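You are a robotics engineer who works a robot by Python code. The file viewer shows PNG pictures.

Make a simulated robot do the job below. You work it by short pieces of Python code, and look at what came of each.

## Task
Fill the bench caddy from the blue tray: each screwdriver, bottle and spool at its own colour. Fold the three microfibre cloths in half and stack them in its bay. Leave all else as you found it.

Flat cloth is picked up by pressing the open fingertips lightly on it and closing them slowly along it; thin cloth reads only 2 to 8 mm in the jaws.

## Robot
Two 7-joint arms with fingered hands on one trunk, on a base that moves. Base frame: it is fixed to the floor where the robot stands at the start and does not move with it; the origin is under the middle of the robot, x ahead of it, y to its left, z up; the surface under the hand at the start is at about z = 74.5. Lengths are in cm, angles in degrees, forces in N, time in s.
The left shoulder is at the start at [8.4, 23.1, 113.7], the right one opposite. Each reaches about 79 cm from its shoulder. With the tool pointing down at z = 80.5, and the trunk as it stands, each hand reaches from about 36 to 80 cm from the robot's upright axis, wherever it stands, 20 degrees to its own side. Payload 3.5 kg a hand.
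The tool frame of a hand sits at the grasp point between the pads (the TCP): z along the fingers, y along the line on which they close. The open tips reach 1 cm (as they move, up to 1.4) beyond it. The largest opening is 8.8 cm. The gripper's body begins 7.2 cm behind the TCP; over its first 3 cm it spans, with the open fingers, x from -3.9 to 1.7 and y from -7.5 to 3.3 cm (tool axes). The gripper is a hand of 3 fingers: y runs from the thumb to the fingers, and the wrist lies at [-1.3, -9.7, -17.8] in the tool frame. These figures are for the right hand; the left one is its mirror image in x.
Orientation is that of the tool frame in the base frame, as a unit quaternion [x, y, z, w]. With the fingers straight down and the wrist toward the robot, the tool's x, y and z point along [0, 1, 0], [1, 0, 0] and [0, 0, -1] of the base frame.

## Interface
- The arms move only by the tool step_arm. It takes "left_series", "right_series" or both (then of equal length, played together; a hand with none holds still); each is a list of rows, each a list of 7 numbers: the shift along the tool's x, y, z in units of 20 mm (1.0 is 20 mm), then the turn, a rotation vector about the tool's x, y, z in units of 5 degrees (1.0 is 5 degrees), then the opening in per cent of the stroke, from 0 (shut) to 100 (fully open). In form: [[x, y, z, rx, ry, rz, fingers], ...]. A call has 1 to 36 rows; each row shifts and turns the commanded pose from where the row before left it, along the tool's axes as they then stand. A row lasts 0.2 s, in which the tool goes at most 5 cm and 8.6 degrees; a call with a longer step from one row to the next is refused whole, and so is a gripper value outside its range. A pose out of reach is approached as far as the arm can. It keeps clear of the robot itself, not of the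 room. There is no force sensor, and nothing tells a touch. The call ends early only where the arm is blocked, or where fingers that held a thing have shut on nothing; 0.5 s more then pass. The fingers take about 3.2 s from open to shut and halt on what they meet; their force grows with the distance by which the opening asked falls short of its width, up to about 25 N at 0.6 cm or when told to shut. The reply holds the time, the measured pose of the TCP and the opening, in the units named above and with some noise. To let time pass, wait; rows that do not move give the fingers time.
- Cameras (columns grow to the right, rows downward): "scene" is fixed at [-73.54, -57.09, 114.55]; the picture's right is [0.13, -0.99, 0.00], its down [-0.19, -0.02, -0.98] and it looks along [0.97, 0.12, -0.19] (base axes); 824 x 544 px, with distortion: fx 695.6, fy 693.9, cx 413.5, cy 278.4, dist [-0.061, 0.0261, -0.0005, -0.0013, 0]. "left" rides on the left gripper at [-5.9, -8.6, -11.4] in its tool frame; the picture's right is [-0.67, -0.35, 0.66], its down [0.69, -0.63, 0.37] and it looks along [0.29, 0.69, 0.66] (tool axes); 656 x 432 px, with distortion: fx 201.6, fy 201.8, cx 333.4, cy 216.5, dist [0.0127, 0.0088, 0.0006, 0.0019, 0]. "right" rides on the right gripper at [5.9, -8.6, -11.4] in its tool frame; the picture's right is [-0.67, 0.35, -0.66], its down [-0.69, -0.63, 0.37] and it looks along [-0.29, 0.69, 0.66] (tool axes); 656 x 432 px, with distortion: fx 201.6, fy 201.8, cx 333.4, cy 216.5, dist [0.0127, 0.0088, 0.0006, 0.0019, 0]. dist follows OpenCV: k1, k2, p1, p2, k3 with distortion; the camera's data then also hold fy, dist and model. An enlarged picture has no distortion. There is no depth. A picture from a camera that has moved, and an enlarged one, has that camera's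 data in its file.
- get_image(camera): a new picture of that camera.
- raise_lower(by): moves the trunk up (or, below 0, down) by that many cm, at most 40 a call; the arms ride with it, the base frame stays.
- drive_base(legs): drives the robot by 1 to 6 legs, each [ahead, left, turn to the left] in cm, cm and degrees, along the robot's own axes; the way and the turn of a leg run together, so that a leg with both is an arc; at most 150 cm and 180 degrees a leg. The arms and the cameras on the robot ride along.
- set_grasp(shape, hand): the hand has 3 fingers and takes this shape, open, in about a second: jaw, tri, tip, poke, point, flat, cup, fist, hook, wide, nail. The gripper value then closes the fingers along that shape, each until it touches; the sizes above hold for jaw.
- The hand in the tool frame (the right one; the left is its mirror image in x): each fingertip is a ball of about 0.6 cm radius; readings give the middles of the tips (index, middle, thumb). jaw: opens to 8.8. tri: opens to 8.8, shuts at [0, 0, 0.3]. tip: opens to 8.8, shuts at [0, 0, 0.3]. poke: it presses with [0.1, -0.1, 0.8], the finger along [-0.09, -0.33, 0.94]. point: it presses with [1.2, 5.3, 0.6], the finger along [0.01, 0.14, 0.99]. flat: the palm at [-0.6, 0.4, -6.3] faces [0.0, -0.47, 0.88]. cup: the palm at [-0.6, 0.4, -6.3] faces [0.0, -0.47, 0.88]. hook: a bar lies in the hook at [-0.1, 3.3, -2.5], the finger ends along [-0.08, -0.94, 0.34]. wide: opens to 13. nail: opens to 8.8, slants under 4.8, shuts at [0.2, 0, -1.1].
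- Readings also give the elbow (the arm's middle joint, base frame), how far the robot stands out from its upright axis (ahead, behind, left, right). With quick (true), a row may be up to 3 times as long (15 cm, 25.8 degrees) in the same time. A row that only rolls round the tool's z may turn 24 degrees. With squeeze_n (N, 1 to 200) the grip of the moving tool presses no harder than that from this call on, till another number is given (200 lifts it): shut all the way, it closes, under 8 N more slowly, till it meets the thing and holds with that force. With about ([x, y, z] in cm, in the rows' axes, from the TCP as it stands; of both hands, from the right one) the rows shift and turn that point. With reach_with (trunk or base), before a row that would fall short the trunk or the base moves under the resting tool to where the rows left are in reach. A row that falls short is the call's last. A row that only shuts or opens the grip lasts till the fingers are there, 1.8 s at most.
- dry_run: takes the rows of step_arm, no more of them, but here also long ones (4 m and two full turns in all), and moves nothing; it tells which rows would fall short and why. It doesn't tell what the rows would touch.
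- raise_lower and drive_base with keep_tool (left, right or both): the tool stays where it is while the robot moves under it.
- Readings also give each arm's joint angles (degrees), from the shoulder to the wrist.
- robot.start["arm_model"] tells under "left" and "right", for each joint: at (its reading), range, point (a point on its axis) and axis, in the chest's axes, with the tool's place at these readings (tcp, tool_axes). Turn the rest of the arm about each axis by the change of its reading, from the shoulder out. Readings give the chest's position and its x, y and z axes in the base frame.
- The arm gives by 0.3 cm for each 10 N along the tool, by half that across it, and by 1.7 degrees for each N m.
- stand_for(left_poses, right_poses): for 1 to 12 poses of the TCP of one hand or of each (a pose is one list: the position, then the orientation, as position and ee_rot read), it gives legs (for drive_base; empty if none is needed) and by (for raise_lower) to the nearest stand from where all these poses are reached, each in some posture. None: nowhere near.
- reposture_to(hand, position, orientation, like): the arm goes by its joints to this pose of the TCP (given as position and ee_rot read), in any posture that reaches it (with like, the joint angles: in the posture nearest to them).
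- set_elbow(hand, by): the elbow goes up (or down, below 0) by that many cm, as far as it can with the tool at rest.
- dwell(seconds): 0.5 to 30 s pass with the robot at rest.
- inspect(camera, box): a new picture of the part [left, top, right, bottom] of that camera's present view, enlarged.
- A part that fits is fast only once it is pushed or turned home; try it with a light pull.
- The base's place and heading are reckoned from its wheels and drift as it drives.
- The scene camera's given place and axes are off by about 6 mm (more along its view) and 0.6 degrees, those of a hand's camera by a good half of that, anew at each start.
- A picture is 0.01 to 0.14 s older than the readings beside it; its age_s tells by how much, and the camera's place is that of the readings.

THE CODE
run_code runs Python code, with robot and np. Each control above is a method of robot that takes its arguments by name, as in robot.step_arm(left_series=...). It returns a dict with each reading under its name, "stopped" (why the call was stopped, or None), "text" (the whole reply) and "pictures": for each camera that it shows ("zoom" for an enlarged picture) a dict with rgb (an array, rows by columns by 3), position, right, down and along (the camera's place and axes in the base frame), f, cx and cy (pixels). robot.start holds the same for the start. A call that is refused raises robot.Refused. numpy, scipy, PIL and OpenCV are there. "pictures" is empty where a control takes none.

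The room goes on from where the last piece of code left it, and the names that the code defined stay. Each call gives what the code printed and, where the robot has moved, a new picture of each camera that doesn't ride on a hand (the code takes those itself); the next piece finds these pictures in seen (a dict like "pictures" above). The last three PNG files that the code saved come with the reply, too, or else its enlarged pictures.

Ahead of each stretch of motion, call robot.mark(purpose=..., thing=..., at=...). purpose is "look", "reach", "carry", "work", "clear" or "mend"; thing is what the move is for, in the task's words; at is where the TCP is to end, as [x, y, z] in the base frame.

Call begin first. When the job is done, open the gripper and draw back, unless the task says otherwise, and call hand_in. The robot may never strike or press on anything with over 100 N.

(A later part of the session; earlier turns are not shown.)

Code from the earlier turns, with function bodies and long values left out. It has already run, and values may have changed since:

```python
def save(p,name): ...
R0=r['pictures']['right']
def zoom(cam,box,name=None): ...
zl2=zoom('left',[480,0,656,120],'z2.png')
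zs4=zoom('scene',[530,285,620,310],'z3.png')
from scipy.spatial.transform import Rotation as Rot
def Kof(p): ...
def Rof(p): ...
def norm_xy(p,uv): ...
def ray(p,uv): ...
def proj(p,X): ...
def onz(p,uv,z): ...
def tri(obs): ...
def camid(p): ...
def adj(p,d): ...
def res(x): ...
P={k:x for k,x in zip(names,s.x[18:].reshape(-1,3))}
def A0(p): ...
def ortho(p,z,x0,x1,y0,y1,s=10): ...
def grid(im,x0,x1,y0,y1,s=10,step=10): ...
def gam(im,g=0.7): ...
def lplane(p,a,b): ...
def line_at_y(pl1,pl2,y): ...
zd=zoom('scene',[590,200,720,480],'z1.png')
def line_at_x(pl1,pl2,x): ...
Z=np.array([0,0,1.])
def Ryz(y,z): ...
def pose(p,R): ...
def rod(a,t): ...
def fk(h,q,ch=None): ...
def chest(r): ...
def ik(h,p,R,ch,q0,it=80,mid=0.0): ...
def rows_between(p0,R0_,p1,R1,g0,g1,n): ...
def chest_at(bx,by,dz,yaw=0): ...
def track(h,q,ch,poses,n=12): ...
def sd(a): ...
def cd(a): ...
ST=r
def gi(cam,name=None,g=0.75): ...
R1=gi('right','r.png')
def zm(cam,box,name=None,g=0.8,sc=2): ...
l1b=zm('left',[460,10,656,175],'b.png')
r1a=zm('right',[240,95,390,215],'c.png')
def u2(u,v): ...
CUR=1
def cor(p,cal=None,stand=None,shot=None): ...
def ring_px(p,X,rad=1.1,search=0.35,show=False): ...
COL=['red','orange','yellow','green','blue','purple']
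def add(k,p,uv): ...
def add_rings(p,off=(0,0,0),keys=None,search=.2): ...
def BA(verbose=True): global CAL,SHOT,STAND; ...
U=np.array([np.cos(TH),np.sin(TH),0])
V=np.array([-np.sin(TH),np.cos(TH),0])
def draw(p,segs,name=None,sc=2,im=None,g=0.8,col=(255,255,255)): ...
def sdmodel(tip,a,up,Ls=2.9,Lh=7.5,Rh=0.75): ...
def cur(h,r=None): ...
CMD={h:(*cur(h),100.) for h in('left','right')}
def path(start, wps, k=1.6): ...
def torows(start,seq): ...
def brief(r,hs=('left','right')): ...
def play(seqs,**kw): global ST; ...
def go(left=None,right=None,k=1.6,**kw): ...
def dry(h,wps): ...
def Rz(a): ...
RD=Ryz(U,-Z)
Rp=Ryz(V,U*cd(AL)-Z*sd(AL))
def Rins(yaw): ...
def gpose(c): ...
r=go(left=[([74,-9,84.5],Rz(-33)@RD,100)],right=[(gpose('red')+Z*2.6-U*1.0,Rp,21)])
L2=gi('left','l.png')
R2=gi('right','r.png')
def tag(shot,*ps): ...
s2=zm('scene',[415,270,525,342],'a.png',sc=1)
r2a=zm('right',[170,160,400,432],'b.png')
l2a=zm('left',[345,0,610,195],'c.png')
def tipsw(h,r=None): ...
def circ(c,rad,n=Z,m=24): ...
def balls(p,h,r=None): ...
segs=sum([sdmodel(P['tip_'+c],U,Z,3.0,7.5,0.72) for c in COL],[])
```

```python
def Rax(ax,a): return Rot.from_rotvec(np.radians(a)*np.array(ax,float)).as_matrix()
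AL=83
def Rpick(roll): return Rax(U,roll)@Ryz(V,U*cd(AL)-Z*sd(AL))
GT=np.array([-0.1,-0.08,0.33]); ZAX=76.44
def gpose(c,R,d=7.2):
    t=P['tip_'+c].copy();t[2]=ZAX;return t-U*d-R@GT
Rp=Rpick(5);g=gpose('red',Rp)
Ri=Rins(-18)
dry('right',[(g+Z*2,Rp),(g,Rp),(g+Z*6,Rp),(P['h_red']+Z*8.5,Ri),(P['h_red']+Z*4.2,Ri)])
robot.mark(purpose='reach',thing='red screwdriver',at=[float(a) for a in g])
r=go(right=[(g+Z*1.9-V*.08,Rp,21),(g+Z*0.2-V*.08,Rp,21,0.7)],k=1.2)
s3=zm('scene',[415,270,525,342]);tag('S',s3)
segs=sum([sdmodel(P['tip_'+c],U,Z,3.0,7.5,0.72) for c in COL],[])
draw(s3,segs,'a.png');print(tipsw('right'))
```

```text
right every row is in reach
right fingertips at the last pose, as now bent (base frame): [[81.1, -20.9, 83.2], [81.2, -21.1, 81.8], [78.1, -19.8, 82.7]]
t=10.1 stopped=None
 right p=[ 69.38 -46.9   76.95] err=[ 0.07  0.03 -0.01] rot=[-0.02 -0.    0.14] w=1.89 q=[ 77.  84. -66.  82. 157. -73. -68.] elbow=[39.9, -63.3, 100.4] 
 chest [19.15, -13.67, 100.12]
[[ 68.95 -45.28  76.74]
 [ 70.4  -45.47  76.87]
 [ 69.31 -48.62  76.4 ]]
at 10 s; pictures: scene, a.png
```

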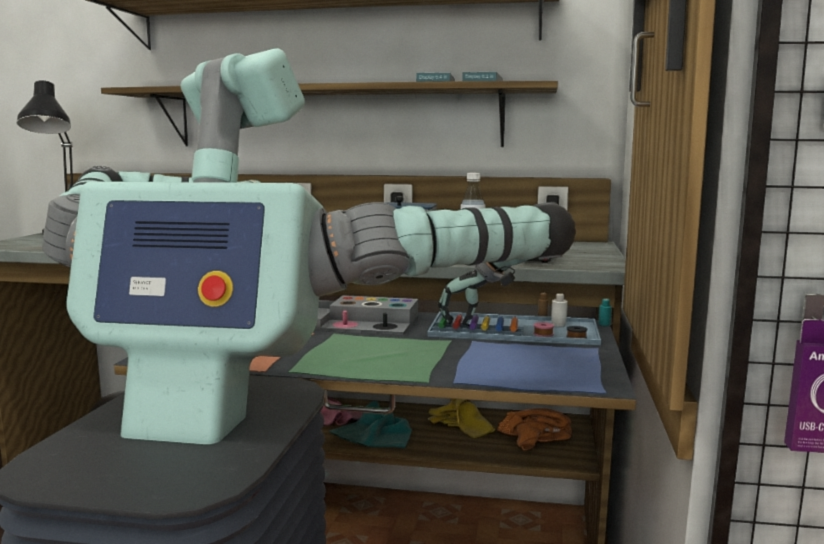

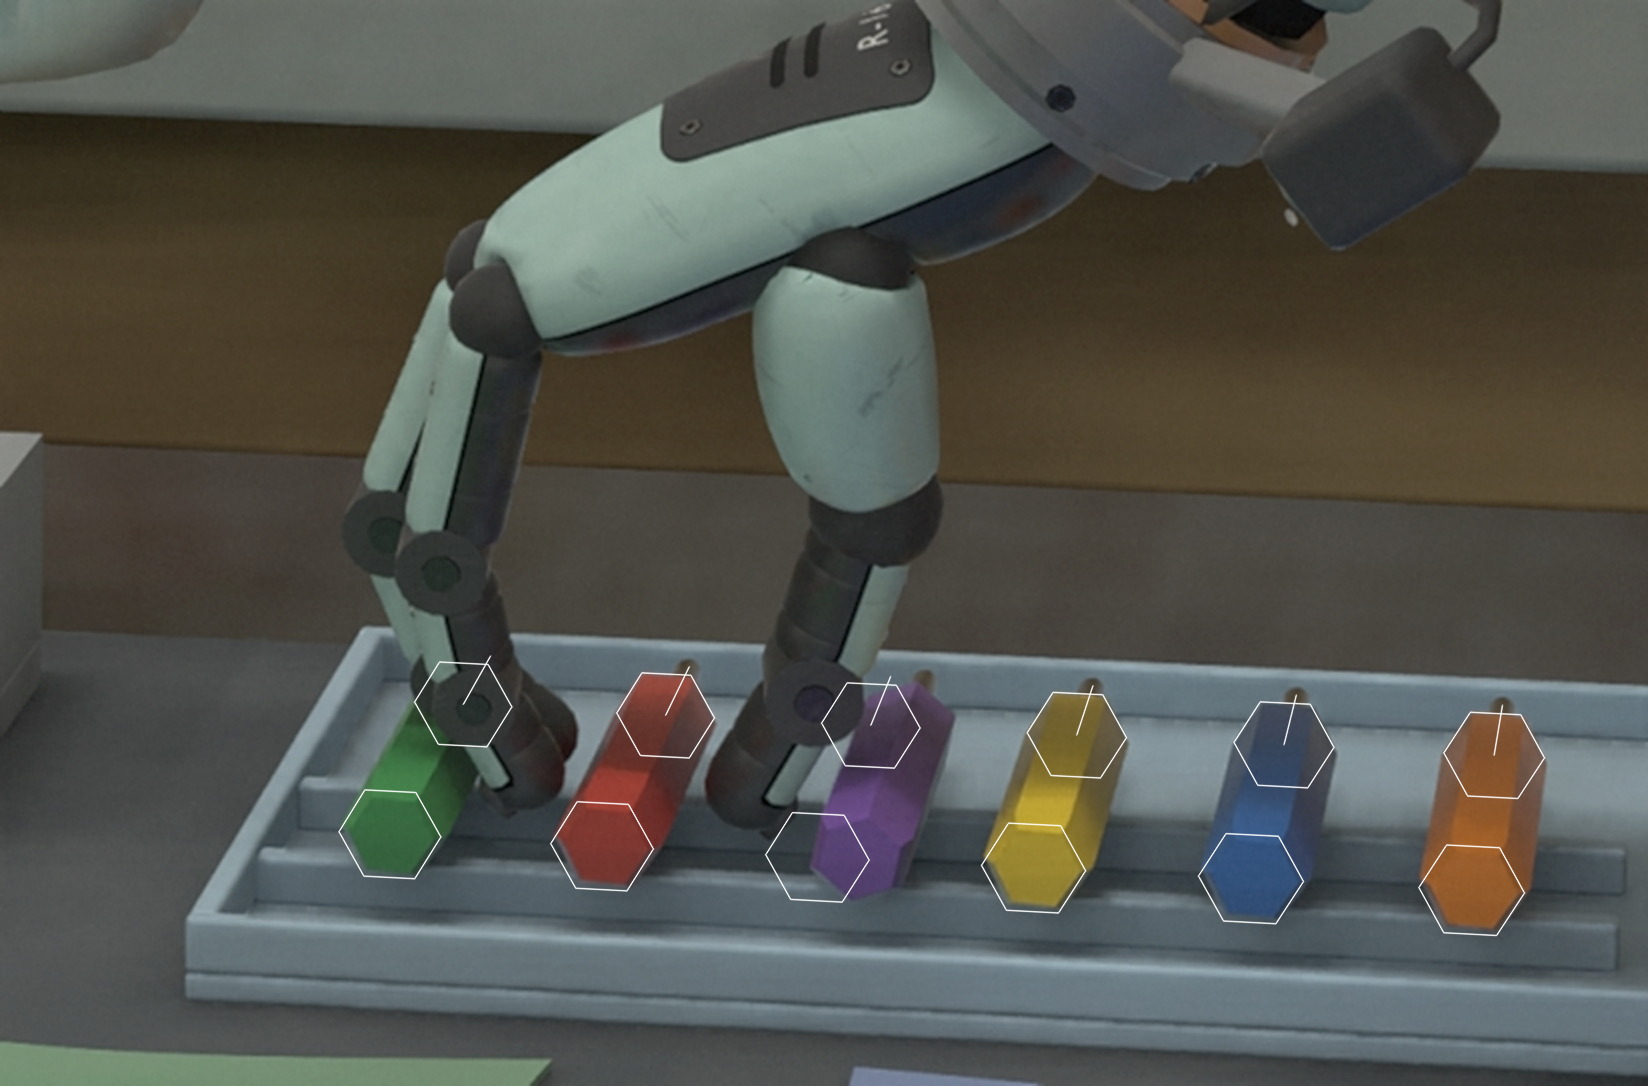

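```python
def grip(h,g,n=1,dp=None,**kw):
    p,R,_=CMD[h]
    if dp is not None: p=p+dp
    return play({h:[(p,R,g)]*n},**kw)
r=grip('right',0,2,dp=-Z*0.15,squeeze_n=12);print(r['right_fingertips'])
s3=zm('scene',[415,270,525,342]);tag('S',s3)
draw(s3,segs,'a.png');print(tipsw('right'))
```

```text
t=11.1 stopped=None
 right p=[ 69.37 -46.89  76.87] err=[0.06 0.04 0.06] rot=[ 0.08 -0.13  0.26] w=1.12 q=[ 77.  84. -66.  82. 157. -73. -68.] elbow=[39.9, -63.3, 100.3] 
 chest [19.11, -13.65, 100.13]
[[0.52, 1.21, 0.32], [-1.06, 1.15, 0.26], [0.06, -1.09, 0.16]]
[[ 68.95 -45.63  76.6 ]
 [ 70.5  -45.78  76.85]
 [ 69.28 -47.96  76.61]]
at 11 s; pictures: scene, a.png
```

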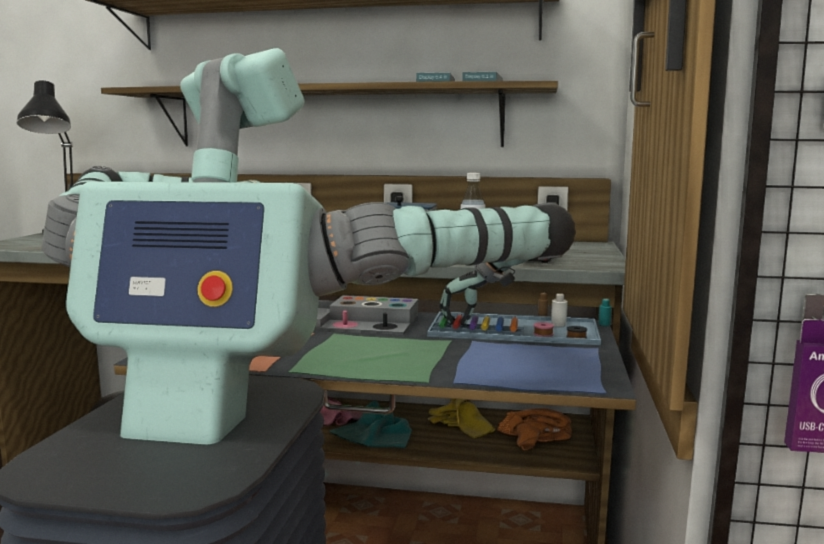

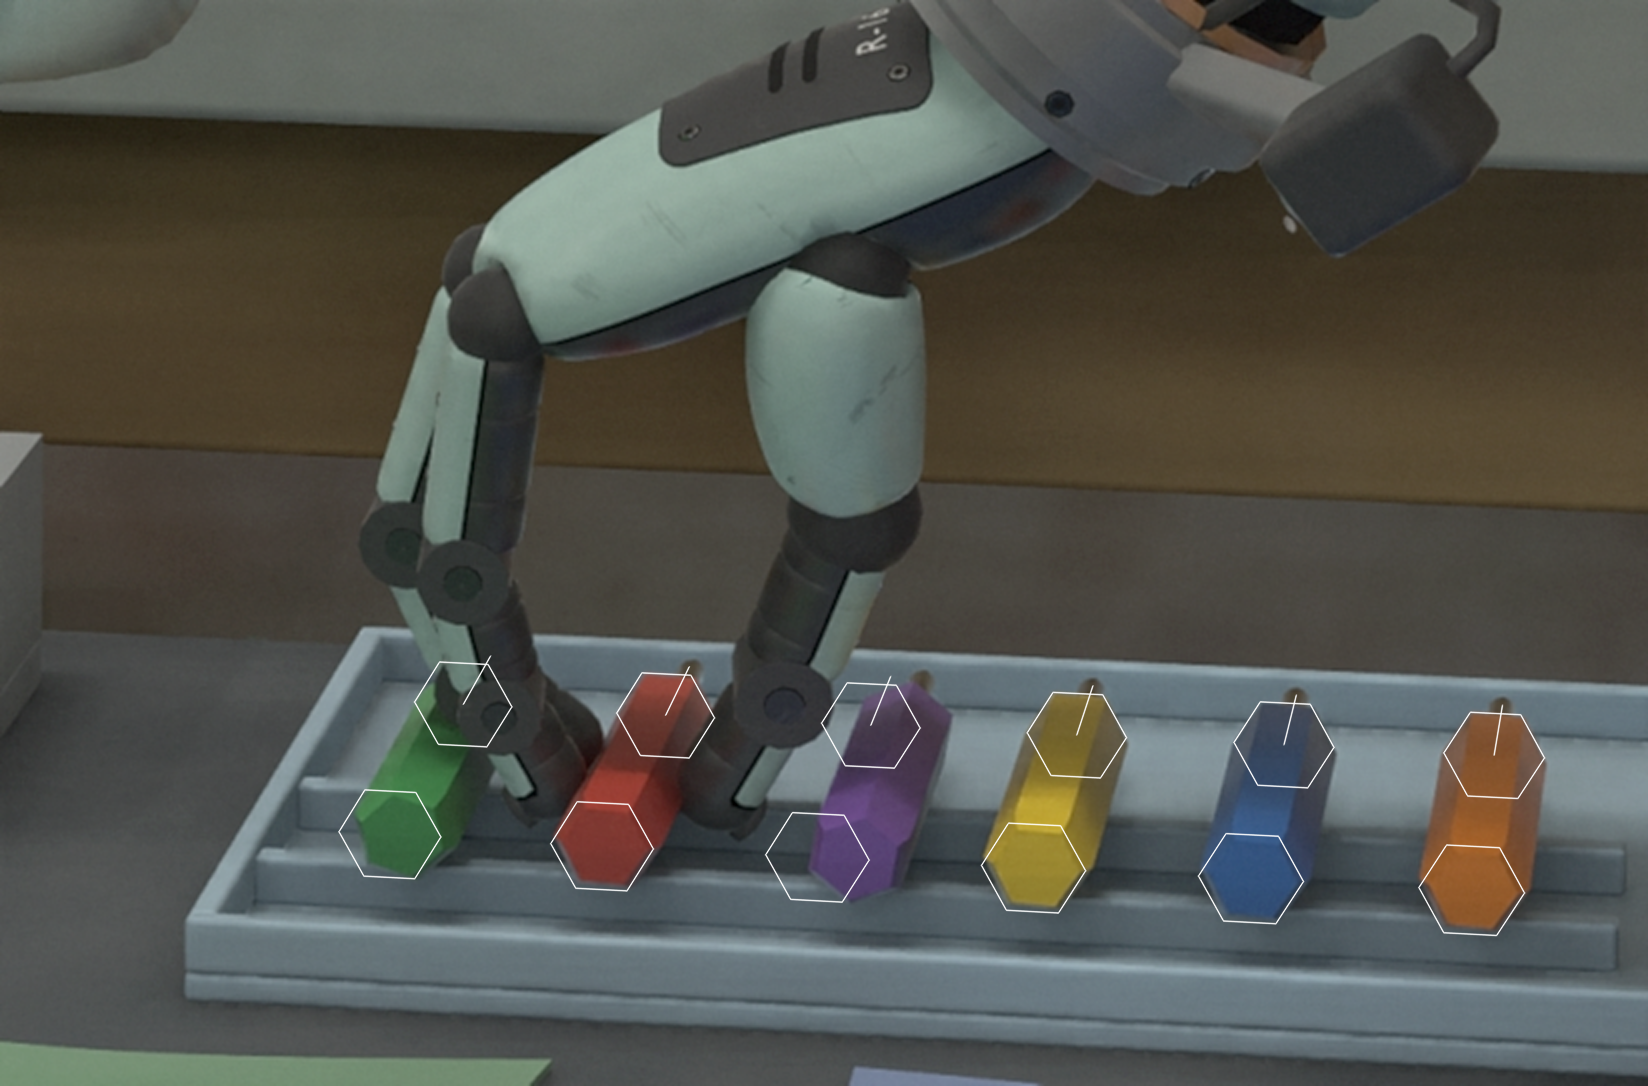

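```python
def T(p): return np.array(p,float)@np.array([U,V,Z]).T
def W(u,v,z): return u*U+v*V+z*Z
def hline(planes,ax):
    # horizontal line along table axis ax (0:U,1:V) from several camera rays
    A=[];b=[]
    for p,uv in planes:
        o,d=ray(cor(p),uv);o=T(o);d=T(d);j=1-ax;n=np.array([d[2],-d[j]]);n/=np.linalg.norm(n);A.append(n);b.append(n@[o[j],o[2]])
    A=np.array(A);x=np.linalg.lstsq(A,b,rcond=None)[0];return x,A@x-b
print('slab bottom',hline([(zs4,(0,127)),(zs4,(824,157)),(zl2,(0,246)),(zl2,(250,0)),(l2a,u2(0,582)),(l2a,u2(256,0)),(l1b,u2(0,618)),(l1b,u2(632,0))],1))
print('slab top',hline([(zs4,(0,15)),(zs4,(824,42)),(l1b,u2(0,540)),(l1b,u2(555,0)),(r1a,u2(1075,0))],1))
print('apron bottom',hline([(zs4,(0,332)),(zs4,(760,365)),(l1b,u2(0,698)),(l1b,u2(733,0)),(l2a,u2(360,0))],1))
print('panel',hline([(zd,(394,222)),(zd,(484,404)),(R0,(419,272)),(R0,(407,430)),(R1,u2(845,560)),(R1,u2(830,860))],0))
for k in ('blk_fl','blk_fr','blk_br','blk_bl','base_fr','tray_bl','tray_fl','bay_fr','bay_fl','bay_bl','h_red','h_purple','w_brown','w_white','w_teal','peg_pink','peg_black'): print(k,T(P[k]))
```

```text
slab bottom (array([85.31, 83.28]), array([-0.04,  0.03, -0.05, -0.02, -0.01,  0.02,  0.05,  0.01]))
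slab top (array([84.71, 86.28]), array([-0.08, -0.  ,  0.2 , -0.21,  0.1 ]))
apron bottom (array([88.29, 77.31]), array([-0.02,  0.02, -0.01,  0.  ,  0.01]))
panel (array([-78.99,  78.08]), array([ 0.15, -0.16,  0.18, -0.25,  0.17, -0.09]))
blk_fl [ 72.33 -15.14  78.66]
blk_fr [ 72.44 -33.07  78.66]
blk_br [ 82.72 -33.06  78.67]
blk_bl [ 82.59 -15.1   78.67]
base_fr [ 65.77 -33.09  75.3 ]
tray_bl [ 82.63 -38.1   75.87]
tray_fl [ 65.79 -38.13  75.81]
bay_fr [ 65.84 -15.03  77.14]
bay_fl [65.72 13.8  77.17]
bay_bl [82.59 13.88 77.17]
h_red [ 80.4  -16.97  78.67]
h_purple [ 80.43 -30.96  78.68]
w_brown [ 75.6  -18.38  78.67]
w_white [ 75.62 -23.87  78.68]
w_teal [ 75.63 -29.77  78.67]
peg_pink [ 68.93 -19.6   78.38]
peg_black [ 68.96 -28.4   78.34]
at 11 s; pictures: none, as the robot has not moved
```

```python
BOX={'table':([36.5,-77,70],[86,15,74.65]),'slab':([85.1,-80,83.2],[130,60,86.3]),'apron':([88.2,-80,77.3],[92,60,83.3]),'wall':([22,-90,70],[130,-78.9,170]),
 'block':([72.3,-33.1,74],[82.7,-15.1,78.68]),'bayF':([65.7,-15,74],[66.2,13.9,77.2]),'bayB':([82.1,-15,74],[82.6,13.9,77.2]),'bayL':([65.7,13.4,74],[82.6,13.9,77.2]),'bayR':([65.7,-15.6,74],[82.6,-15.1,77.2]),
 'pegP':([68.3,-20.2,74],[69.5,-19,78.4]),'pegB':([68.3,-29,74],[69.5,-27.8,78.4]),'sds':([68.3,-56.5,74],[79,-40,77.2]),
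 'white':([77,-67.5,74],[81.4,-63.3,83]),'brown':([84,-63.2,74],[86.6,-60.6,81.5]),'teal':([81.5,-77.2,74],[84.8,-74,81.6]),'spools':([67,-71.5,74],[74,-59.5,77.4]),
 'ultra':([97,-45,86],[115,-25,98]),'charger':([92,-72,86],[105,-58,93])}
def handpts(h,w):
    k=w/2
    S=[(0.5,k+.6,.3,.65),(.6,k+1.3,-.9,.6),(.8,.8*k+2,-2.8,.65),(1,1.7,-6.6,.8),(-.9,k+.6,.3,.65),(-1,k+1.6,-.8,.6),(-1.1,.62*k+2.9,-2.9,.65),(-1.05,.3*k+2.6,-5,.65),(-1,2.2,-7,.8),
       (0,-k-.6,.3,.65),(0,-k*.9-1.4,-1.2,.7),(0,-.6*k-2.7,-3.6,1),(0,-3,-5.5,1.4),(-.3,0,-7.8,1.8),(-.7,-3,-9,2.1),(-1.3,-5.5,-11.7,3.0),(-1.3,-9.7,-17.8,5),(6.3,-9.5,-12.3,2.2)]
    S=np.array(S,float)
    if h=='left': S[:,0]*=-1
    return S
HN=['idx','idxD','idxP','idxM','mid','midD','midP','midPM','midM','th','thI','thM','thB','palm','palm2','flange','wrist','cam']
def clear(h,seq,extra=None,skip=(),thr=1.5,w=None):
    best={}
    for i,(p,R,g) in enumerate(seq):
        S=handpts(h,g*.088 if w is None else w);nm=list(HN)
        if extra is not None: S=np.r_[S,extra];nm+=['obj%d'%j for j in range(len(extra))]
        X=T(S[:,:3]@R.T+p)
        for b,(lo,hi) in BOX.items():
            if b in skip: continue
            d=np.linalg.norm(np.maximum(np.maximum(np.array(lo)-X,X-np.array(hi)),0),axis=1)-S[:,3];j=d.argmin()
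            if b not in best or d[j]<best[b][0]: best[b]=(round(float(d[j]),2),nm[j],i)
    print('clear',h,len(seq),{b:v for b,v in best.items() if v[0]<thr})
def slerp(A,B,t): return A@Rot.from_rotvec(Rot.from_matrix(A.T@B).as_rotvec()*t).as_matrix()
def align(R,a):
    # smallest turn that points tool vector a straight down
    w=R@a;ax=np.cross(w,-Z);return Rot.from_rotvec(ax/np.linalg.norm(ax)*np.arccos(-w[2])).as_matrix()@R
def sdpts(tip,a): return np.array([[*tip,.2],[*(tip-a*3.3),.7],[*(tip-a*10),.7]])
p,R=cur('right');a_t=R.T@U;tip_t=R.T@(P['tip_red']-p);print(a_t,tip_t)
def carry_wps(c,tip_t,a_t,yaw=-18,hgt=1.3):
    Ri=align(Rins(yaw),a_t);p0,R0_,_=CMD['right'];pe=P['h_'+c]+Z*hgt-Ri@tip_t
    pm=p0+(pe-p0)*0.62;pm=pm-U*(pm@U)+U*74.5;pm[2]=87
    return [(p0+Z*2.5,R0_,0,1.5),(p0+Z*5.5+V*1.0,slerp(R0_,Ri,.12),0),(pm,slerp(R0_,Ri,.75),0),(pe+Z*.8-U*.5,Ri,0),(pe,Ri,0,1.0)]
wp=carry_wps('red',tip_t,a_t);sq=path(CMD['right'],wp);clear('right',sq[5:],sdpts(tip_t,a_t),w=1.3)
pe,Ri=wp[-1][:2];clear('right',[(pe-Z*4.3,Ri,30)])
r=robot.dry_run(right_series=torows(CMD['right'],sq));print(r['text'])
```

```text
[-0.99 -0.    0.12] [-7.17 -0.09  1.28]
clear right 19 {'block': (1.09, 'obj0', 18)}
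clear right 1 {'block': (1.48, 'flange', 0), 'pegB': (1.47, 'wrist', 0)}
every row is in reach
right fingertips at the last pose, as now bent (base frame): [[80.8, -21.2, 87.6], [80.7, -21.3, 86.2], [78.6, -20.5, 87.1]]
at 11 s; pictures: scene
```

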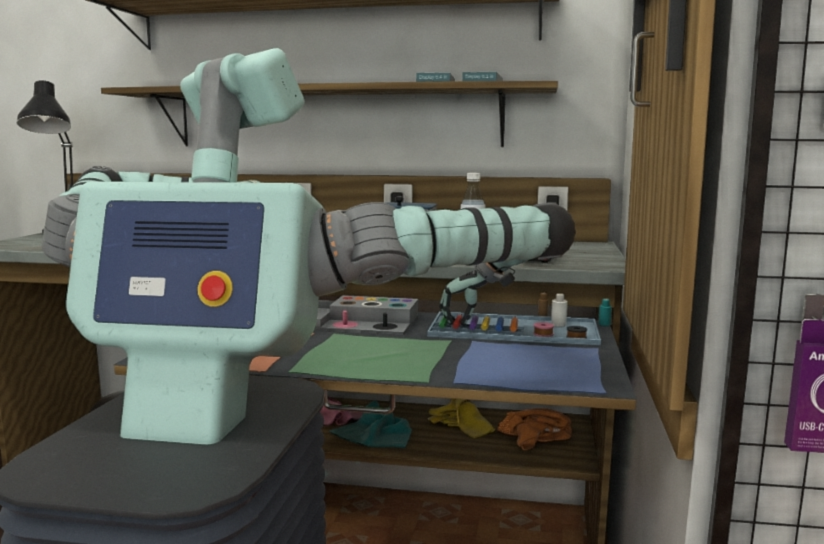

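```python
def slow(wp,w=5.5): return [tuple(x[:3])+((x[3] if len(x)>3 else 3.0),w) for x in wp]
robot.mark(purpose='carry',thing='red screwdriver',at=[float(a) for a in pe-Z*4.1])
r=go(right=slow(wp));print(r['right_fingertips'])
def zat(cam,X,half,name=None,ref=None,**kw):
    ref=ref or robot.get_image(camera=cam)['pictures'][cam];ref['cam']=cam
    uv=proj(cor(ref),X);H,Wd=ref['rgb'].shape[:2];c=(uv.min(0)+uv.max(0))/2
    hw=max(half,(uv.max(0)-uv.min(0))[0]/2+8,((uv.max(0)-uv.min(0))[1]/2+8)*1.5);hh=hw/1.5
    l=np.clip(c[0]-hw,0,Wd-2*hw);t=np.clip(c[1]-hh,0,H-2*hh)
    return zm(cam,[l,t,l+2*hw,t+2*hh],name,**kw)
def views(c,shot):
    p,R=cur('right');tp=p+R@tip_t;bt=tp-R@a_t*10.5
    zl=zat('left',[tp,bt,P['h_'+c]-Z],60);zr=zat('right',[tp,P['h_'+c],tp+Z*3],60);zs=zat('scene',[tp,bt,P['h_'+c]-Z],60)
    tag('L'+shot,zl);tag('R'+shot,zr);tag('S',zs)
    for z,n in((zl,'a.png'),(zr,'b.png'),(zs,'c.png')): draw(z,[[tp,bt]],n,sc=2)
    return zl,zr,zs
zl,zr,zs=views('red','3')
```

```text
t=17.3 stopped=None
 right p=[ 79.51 -21.07  87.16] err=[ 0.09  0.05 -0.09] rot=[-0.14  0.27 -0.06] w=1.10 q=[ 86.  64. -79. 104. 144.  35.  10.] elbow=[47.7, -56.5, 97.0] 
 chest [19.12, -13.61, 100.25]
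[[0.54, 1.12, 0.33], [-0.82, 1.11, 0.27], [0.2, -1.14, 0.18]]
at 17 s; pictures: scene, a.png, b.png, c.png
```

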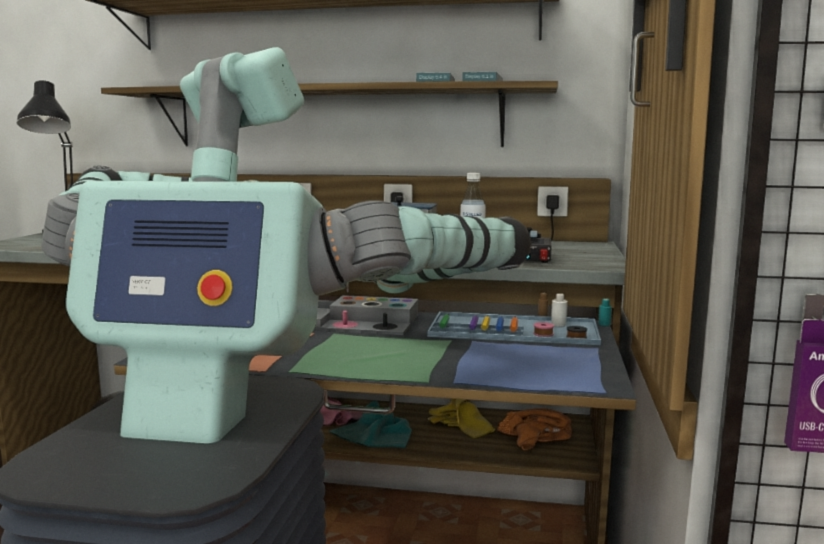

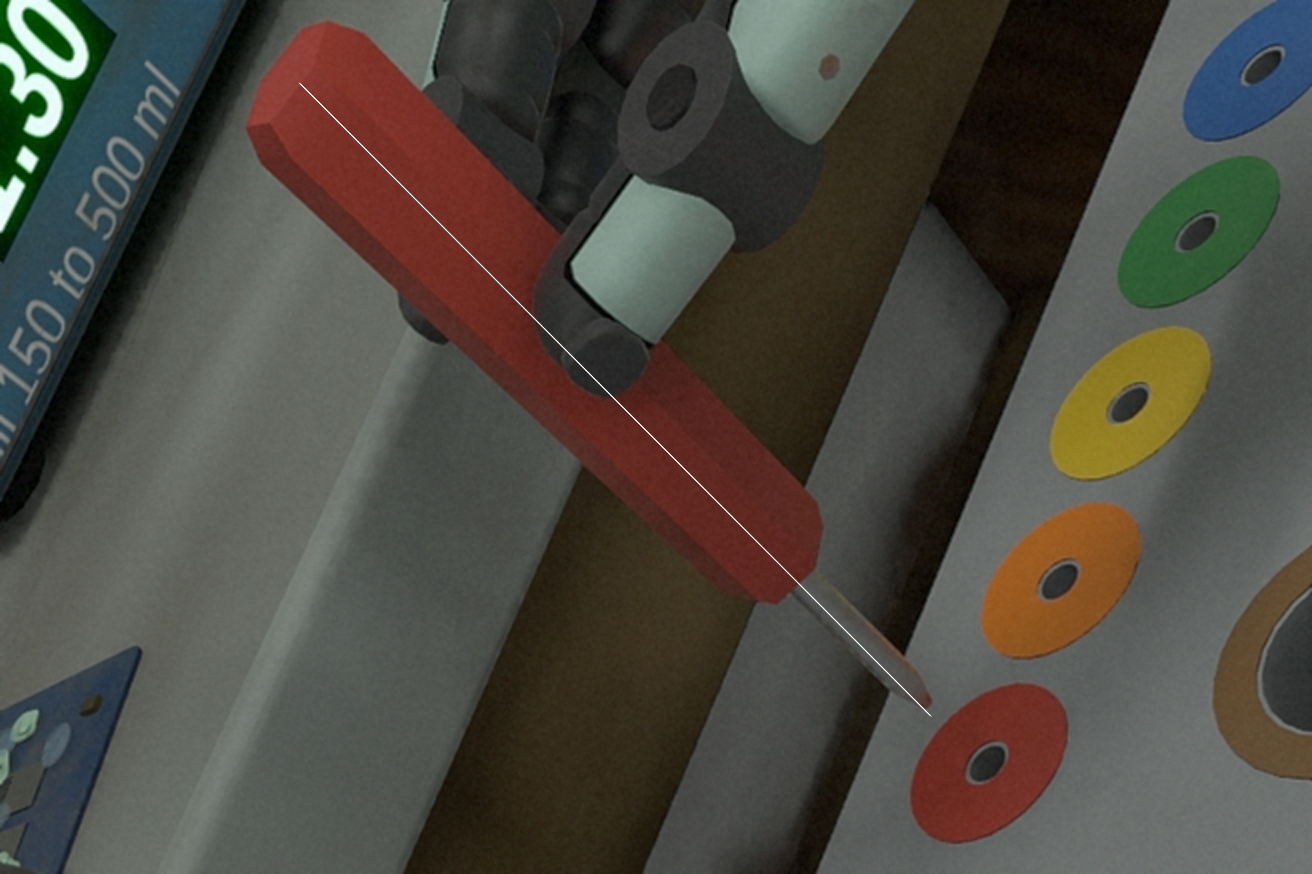

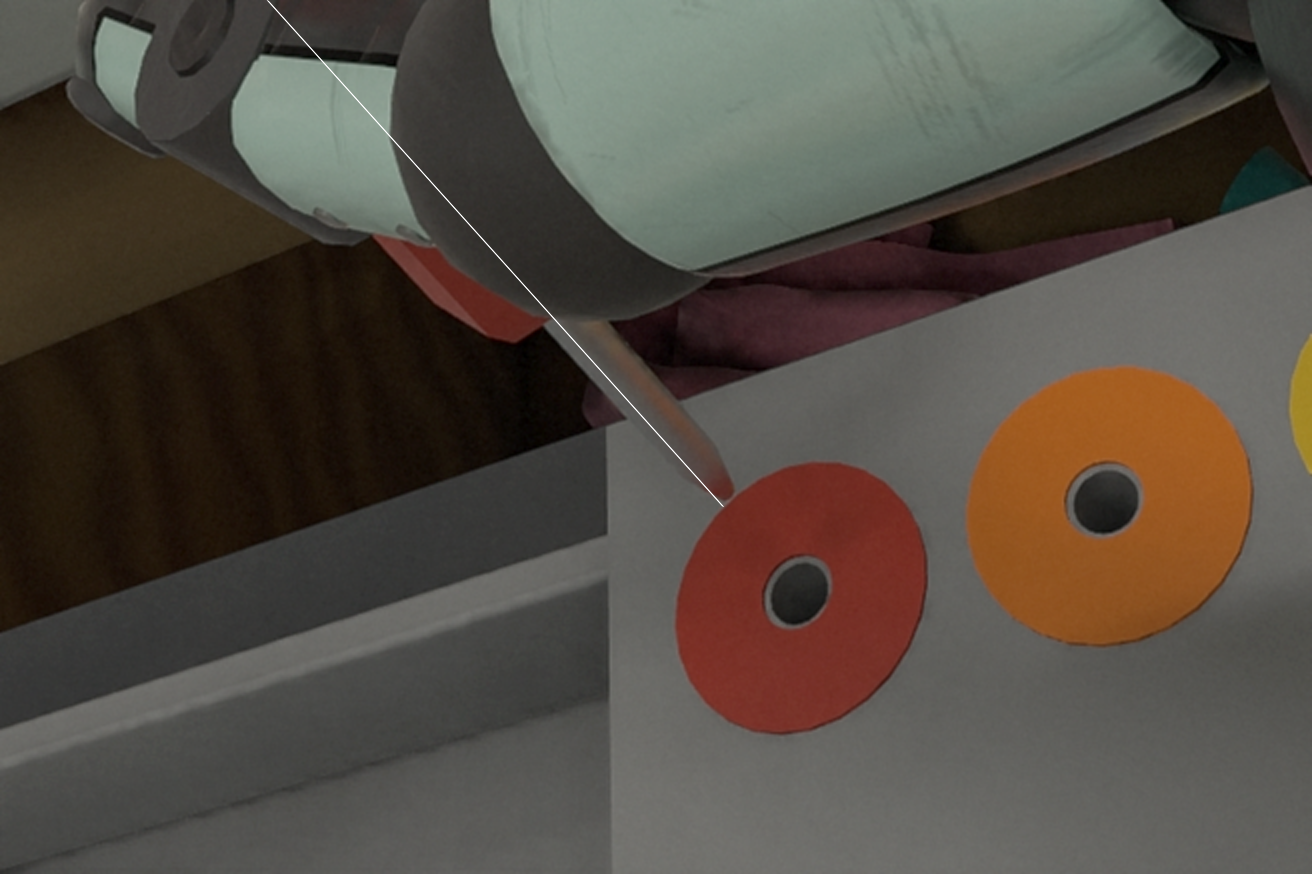

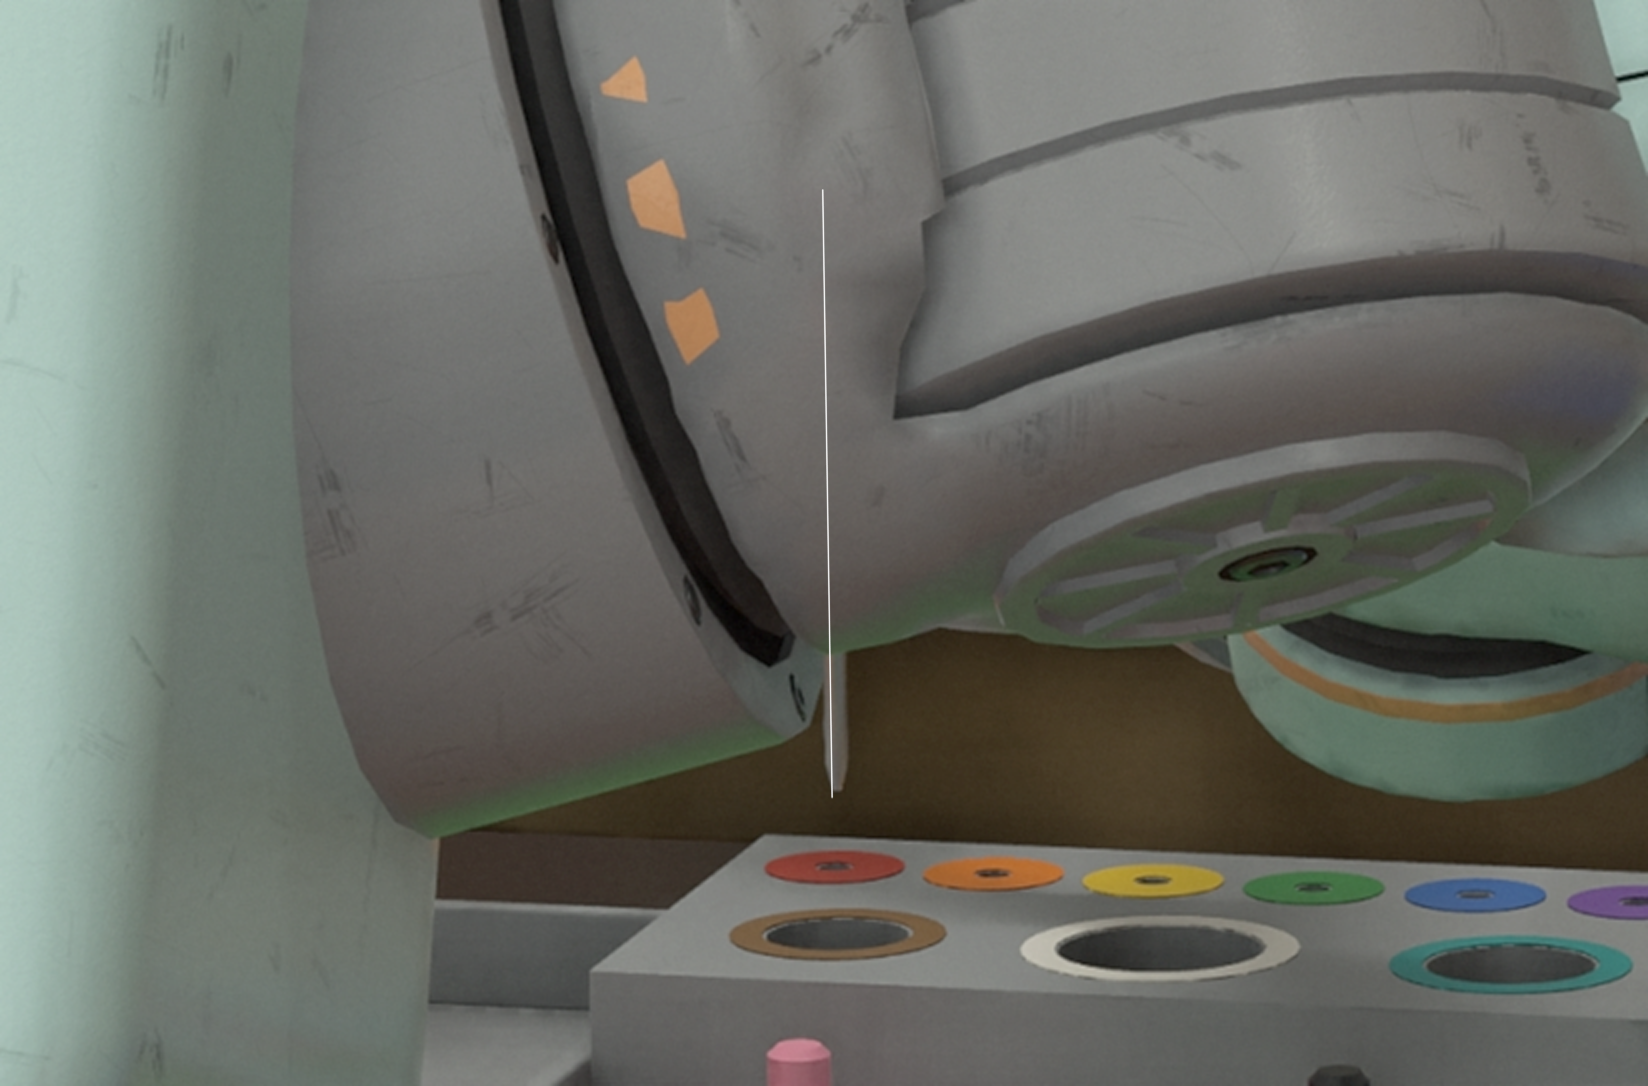

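```python
def rel(obs):
    t,e=tri([(cor(p),u2(*a)) for p,a,b in obs]);h,e2=tri([(cor(p),u2(*b)) for p,a,b in obs]);print('tip',t,e,'hole',h,e2,'d',t-h);return t,h
t_,h_=rel([(zl,(926,703),(987,763)),(zr,(724,494),(797,592)),(zs,(837,791),(834,866))])
print(tri([(cor(zl),u2(803,578)),(cor(zr),u2(578,322))]))
pl1=lplane(cor(zl),u2(926,703),u2(305,72));pl2=lplane(cor(zr),u2(724,494),u2(578,322));ax=np.cross(pl1[0],pl2[0]);ax/=np.linalg.norm(ax);print('axis',np.degrees(ax*np.sign(ax[2])))
o,d=ray(cor(zs),u2(1460,800));print([o+d*(x-o[0])/d[0] for x in (62,66,70)])
print(fk('right',ST['right_joint angles'],chest(ST))[2])
Lf=gi('left','l.png')
```

```text
tip [ 79.57 -20.81  80.01] [0.02 0.01 0.01] hole [ 79.46 -20.75  78.69] [0.02 0.01 0.01] d [ 0.11 -0.06  1.31]
(array([ 79.58, -20.88,  82.54]), array([0.11, 0.11]))
axis [ 1.13 -0.72 57.28]
[array([ 62.  , -34.49,  84.1 ]), array([ 66.  , -33.83,  83.21]), array([ 70.  , -33.17,  82.32])]
[[ 22.53 -30.77  99.1 ]
 [ 24.97 -36.97 100.11]
 [ 31.28 -43.4   99.44]
 [ 47.93 -56.41  97.02]
 [ 54.67 -50.3   94.  ]
 [ 63.87 -34.08  88.48]
 [ 68.5  -31.18  87.94]]
at 17 s; pictures: l.png
```

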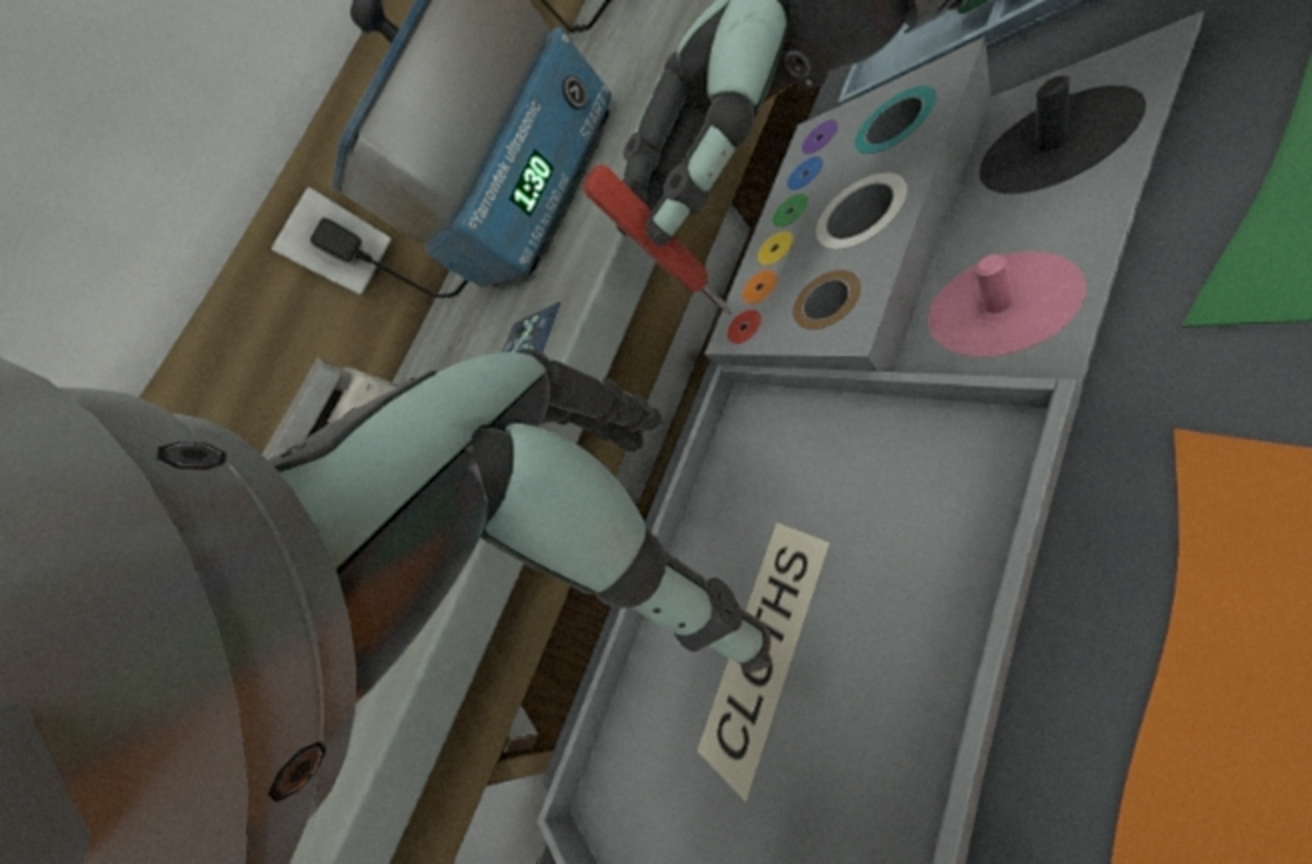

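```python
def insert(t_,h_,depth,axis=None,gain=0.6):
    p,R,g=CMD['right'];d=h_-t_;R2_=R;p2=p.copy()
    if axis is not None:
        a=np.array(axis,float);a/=np.linalg.norm(a);a*=np.sign(a[2]);Q=Rot.from_rotvec(np.cross(a,Z)*gain).as_matrix();R2_=Q@R;p2=t_+Q@(p-t_)
    p2=p2+d
    return go(right=[(p2+Z*0.6,R2_,g,0.6),(p2-Z*0.5,R2_,g,0.5),(p2-Z*depth,R2_,g,0.8)],k=1.0)
r=insert(t_,h_,2.55,ax);print(r['right_fingertips'])
zl,zr,zs=views('red','4')
```

```text
t=19.1 stopped=None
 right p=[ 79.32 -20.97  83.35] err=[ 0.09  0.04 -0.04] rot=[-0.11  0.08 -0.14] w=1.09 q=[ 79.  60. -77. 101. 136.  35.  12.] elbow=[47.4, -56.1, 93.8] 
 chest [19.12, -13.61, 100.25]
[[0.54, 1.12, 0.33], [-0.82, 1.11, 0.27], [0.2, -1.14, 0.18]]
at 19 s; pictures: scene, a.png, b.png, c.png
```

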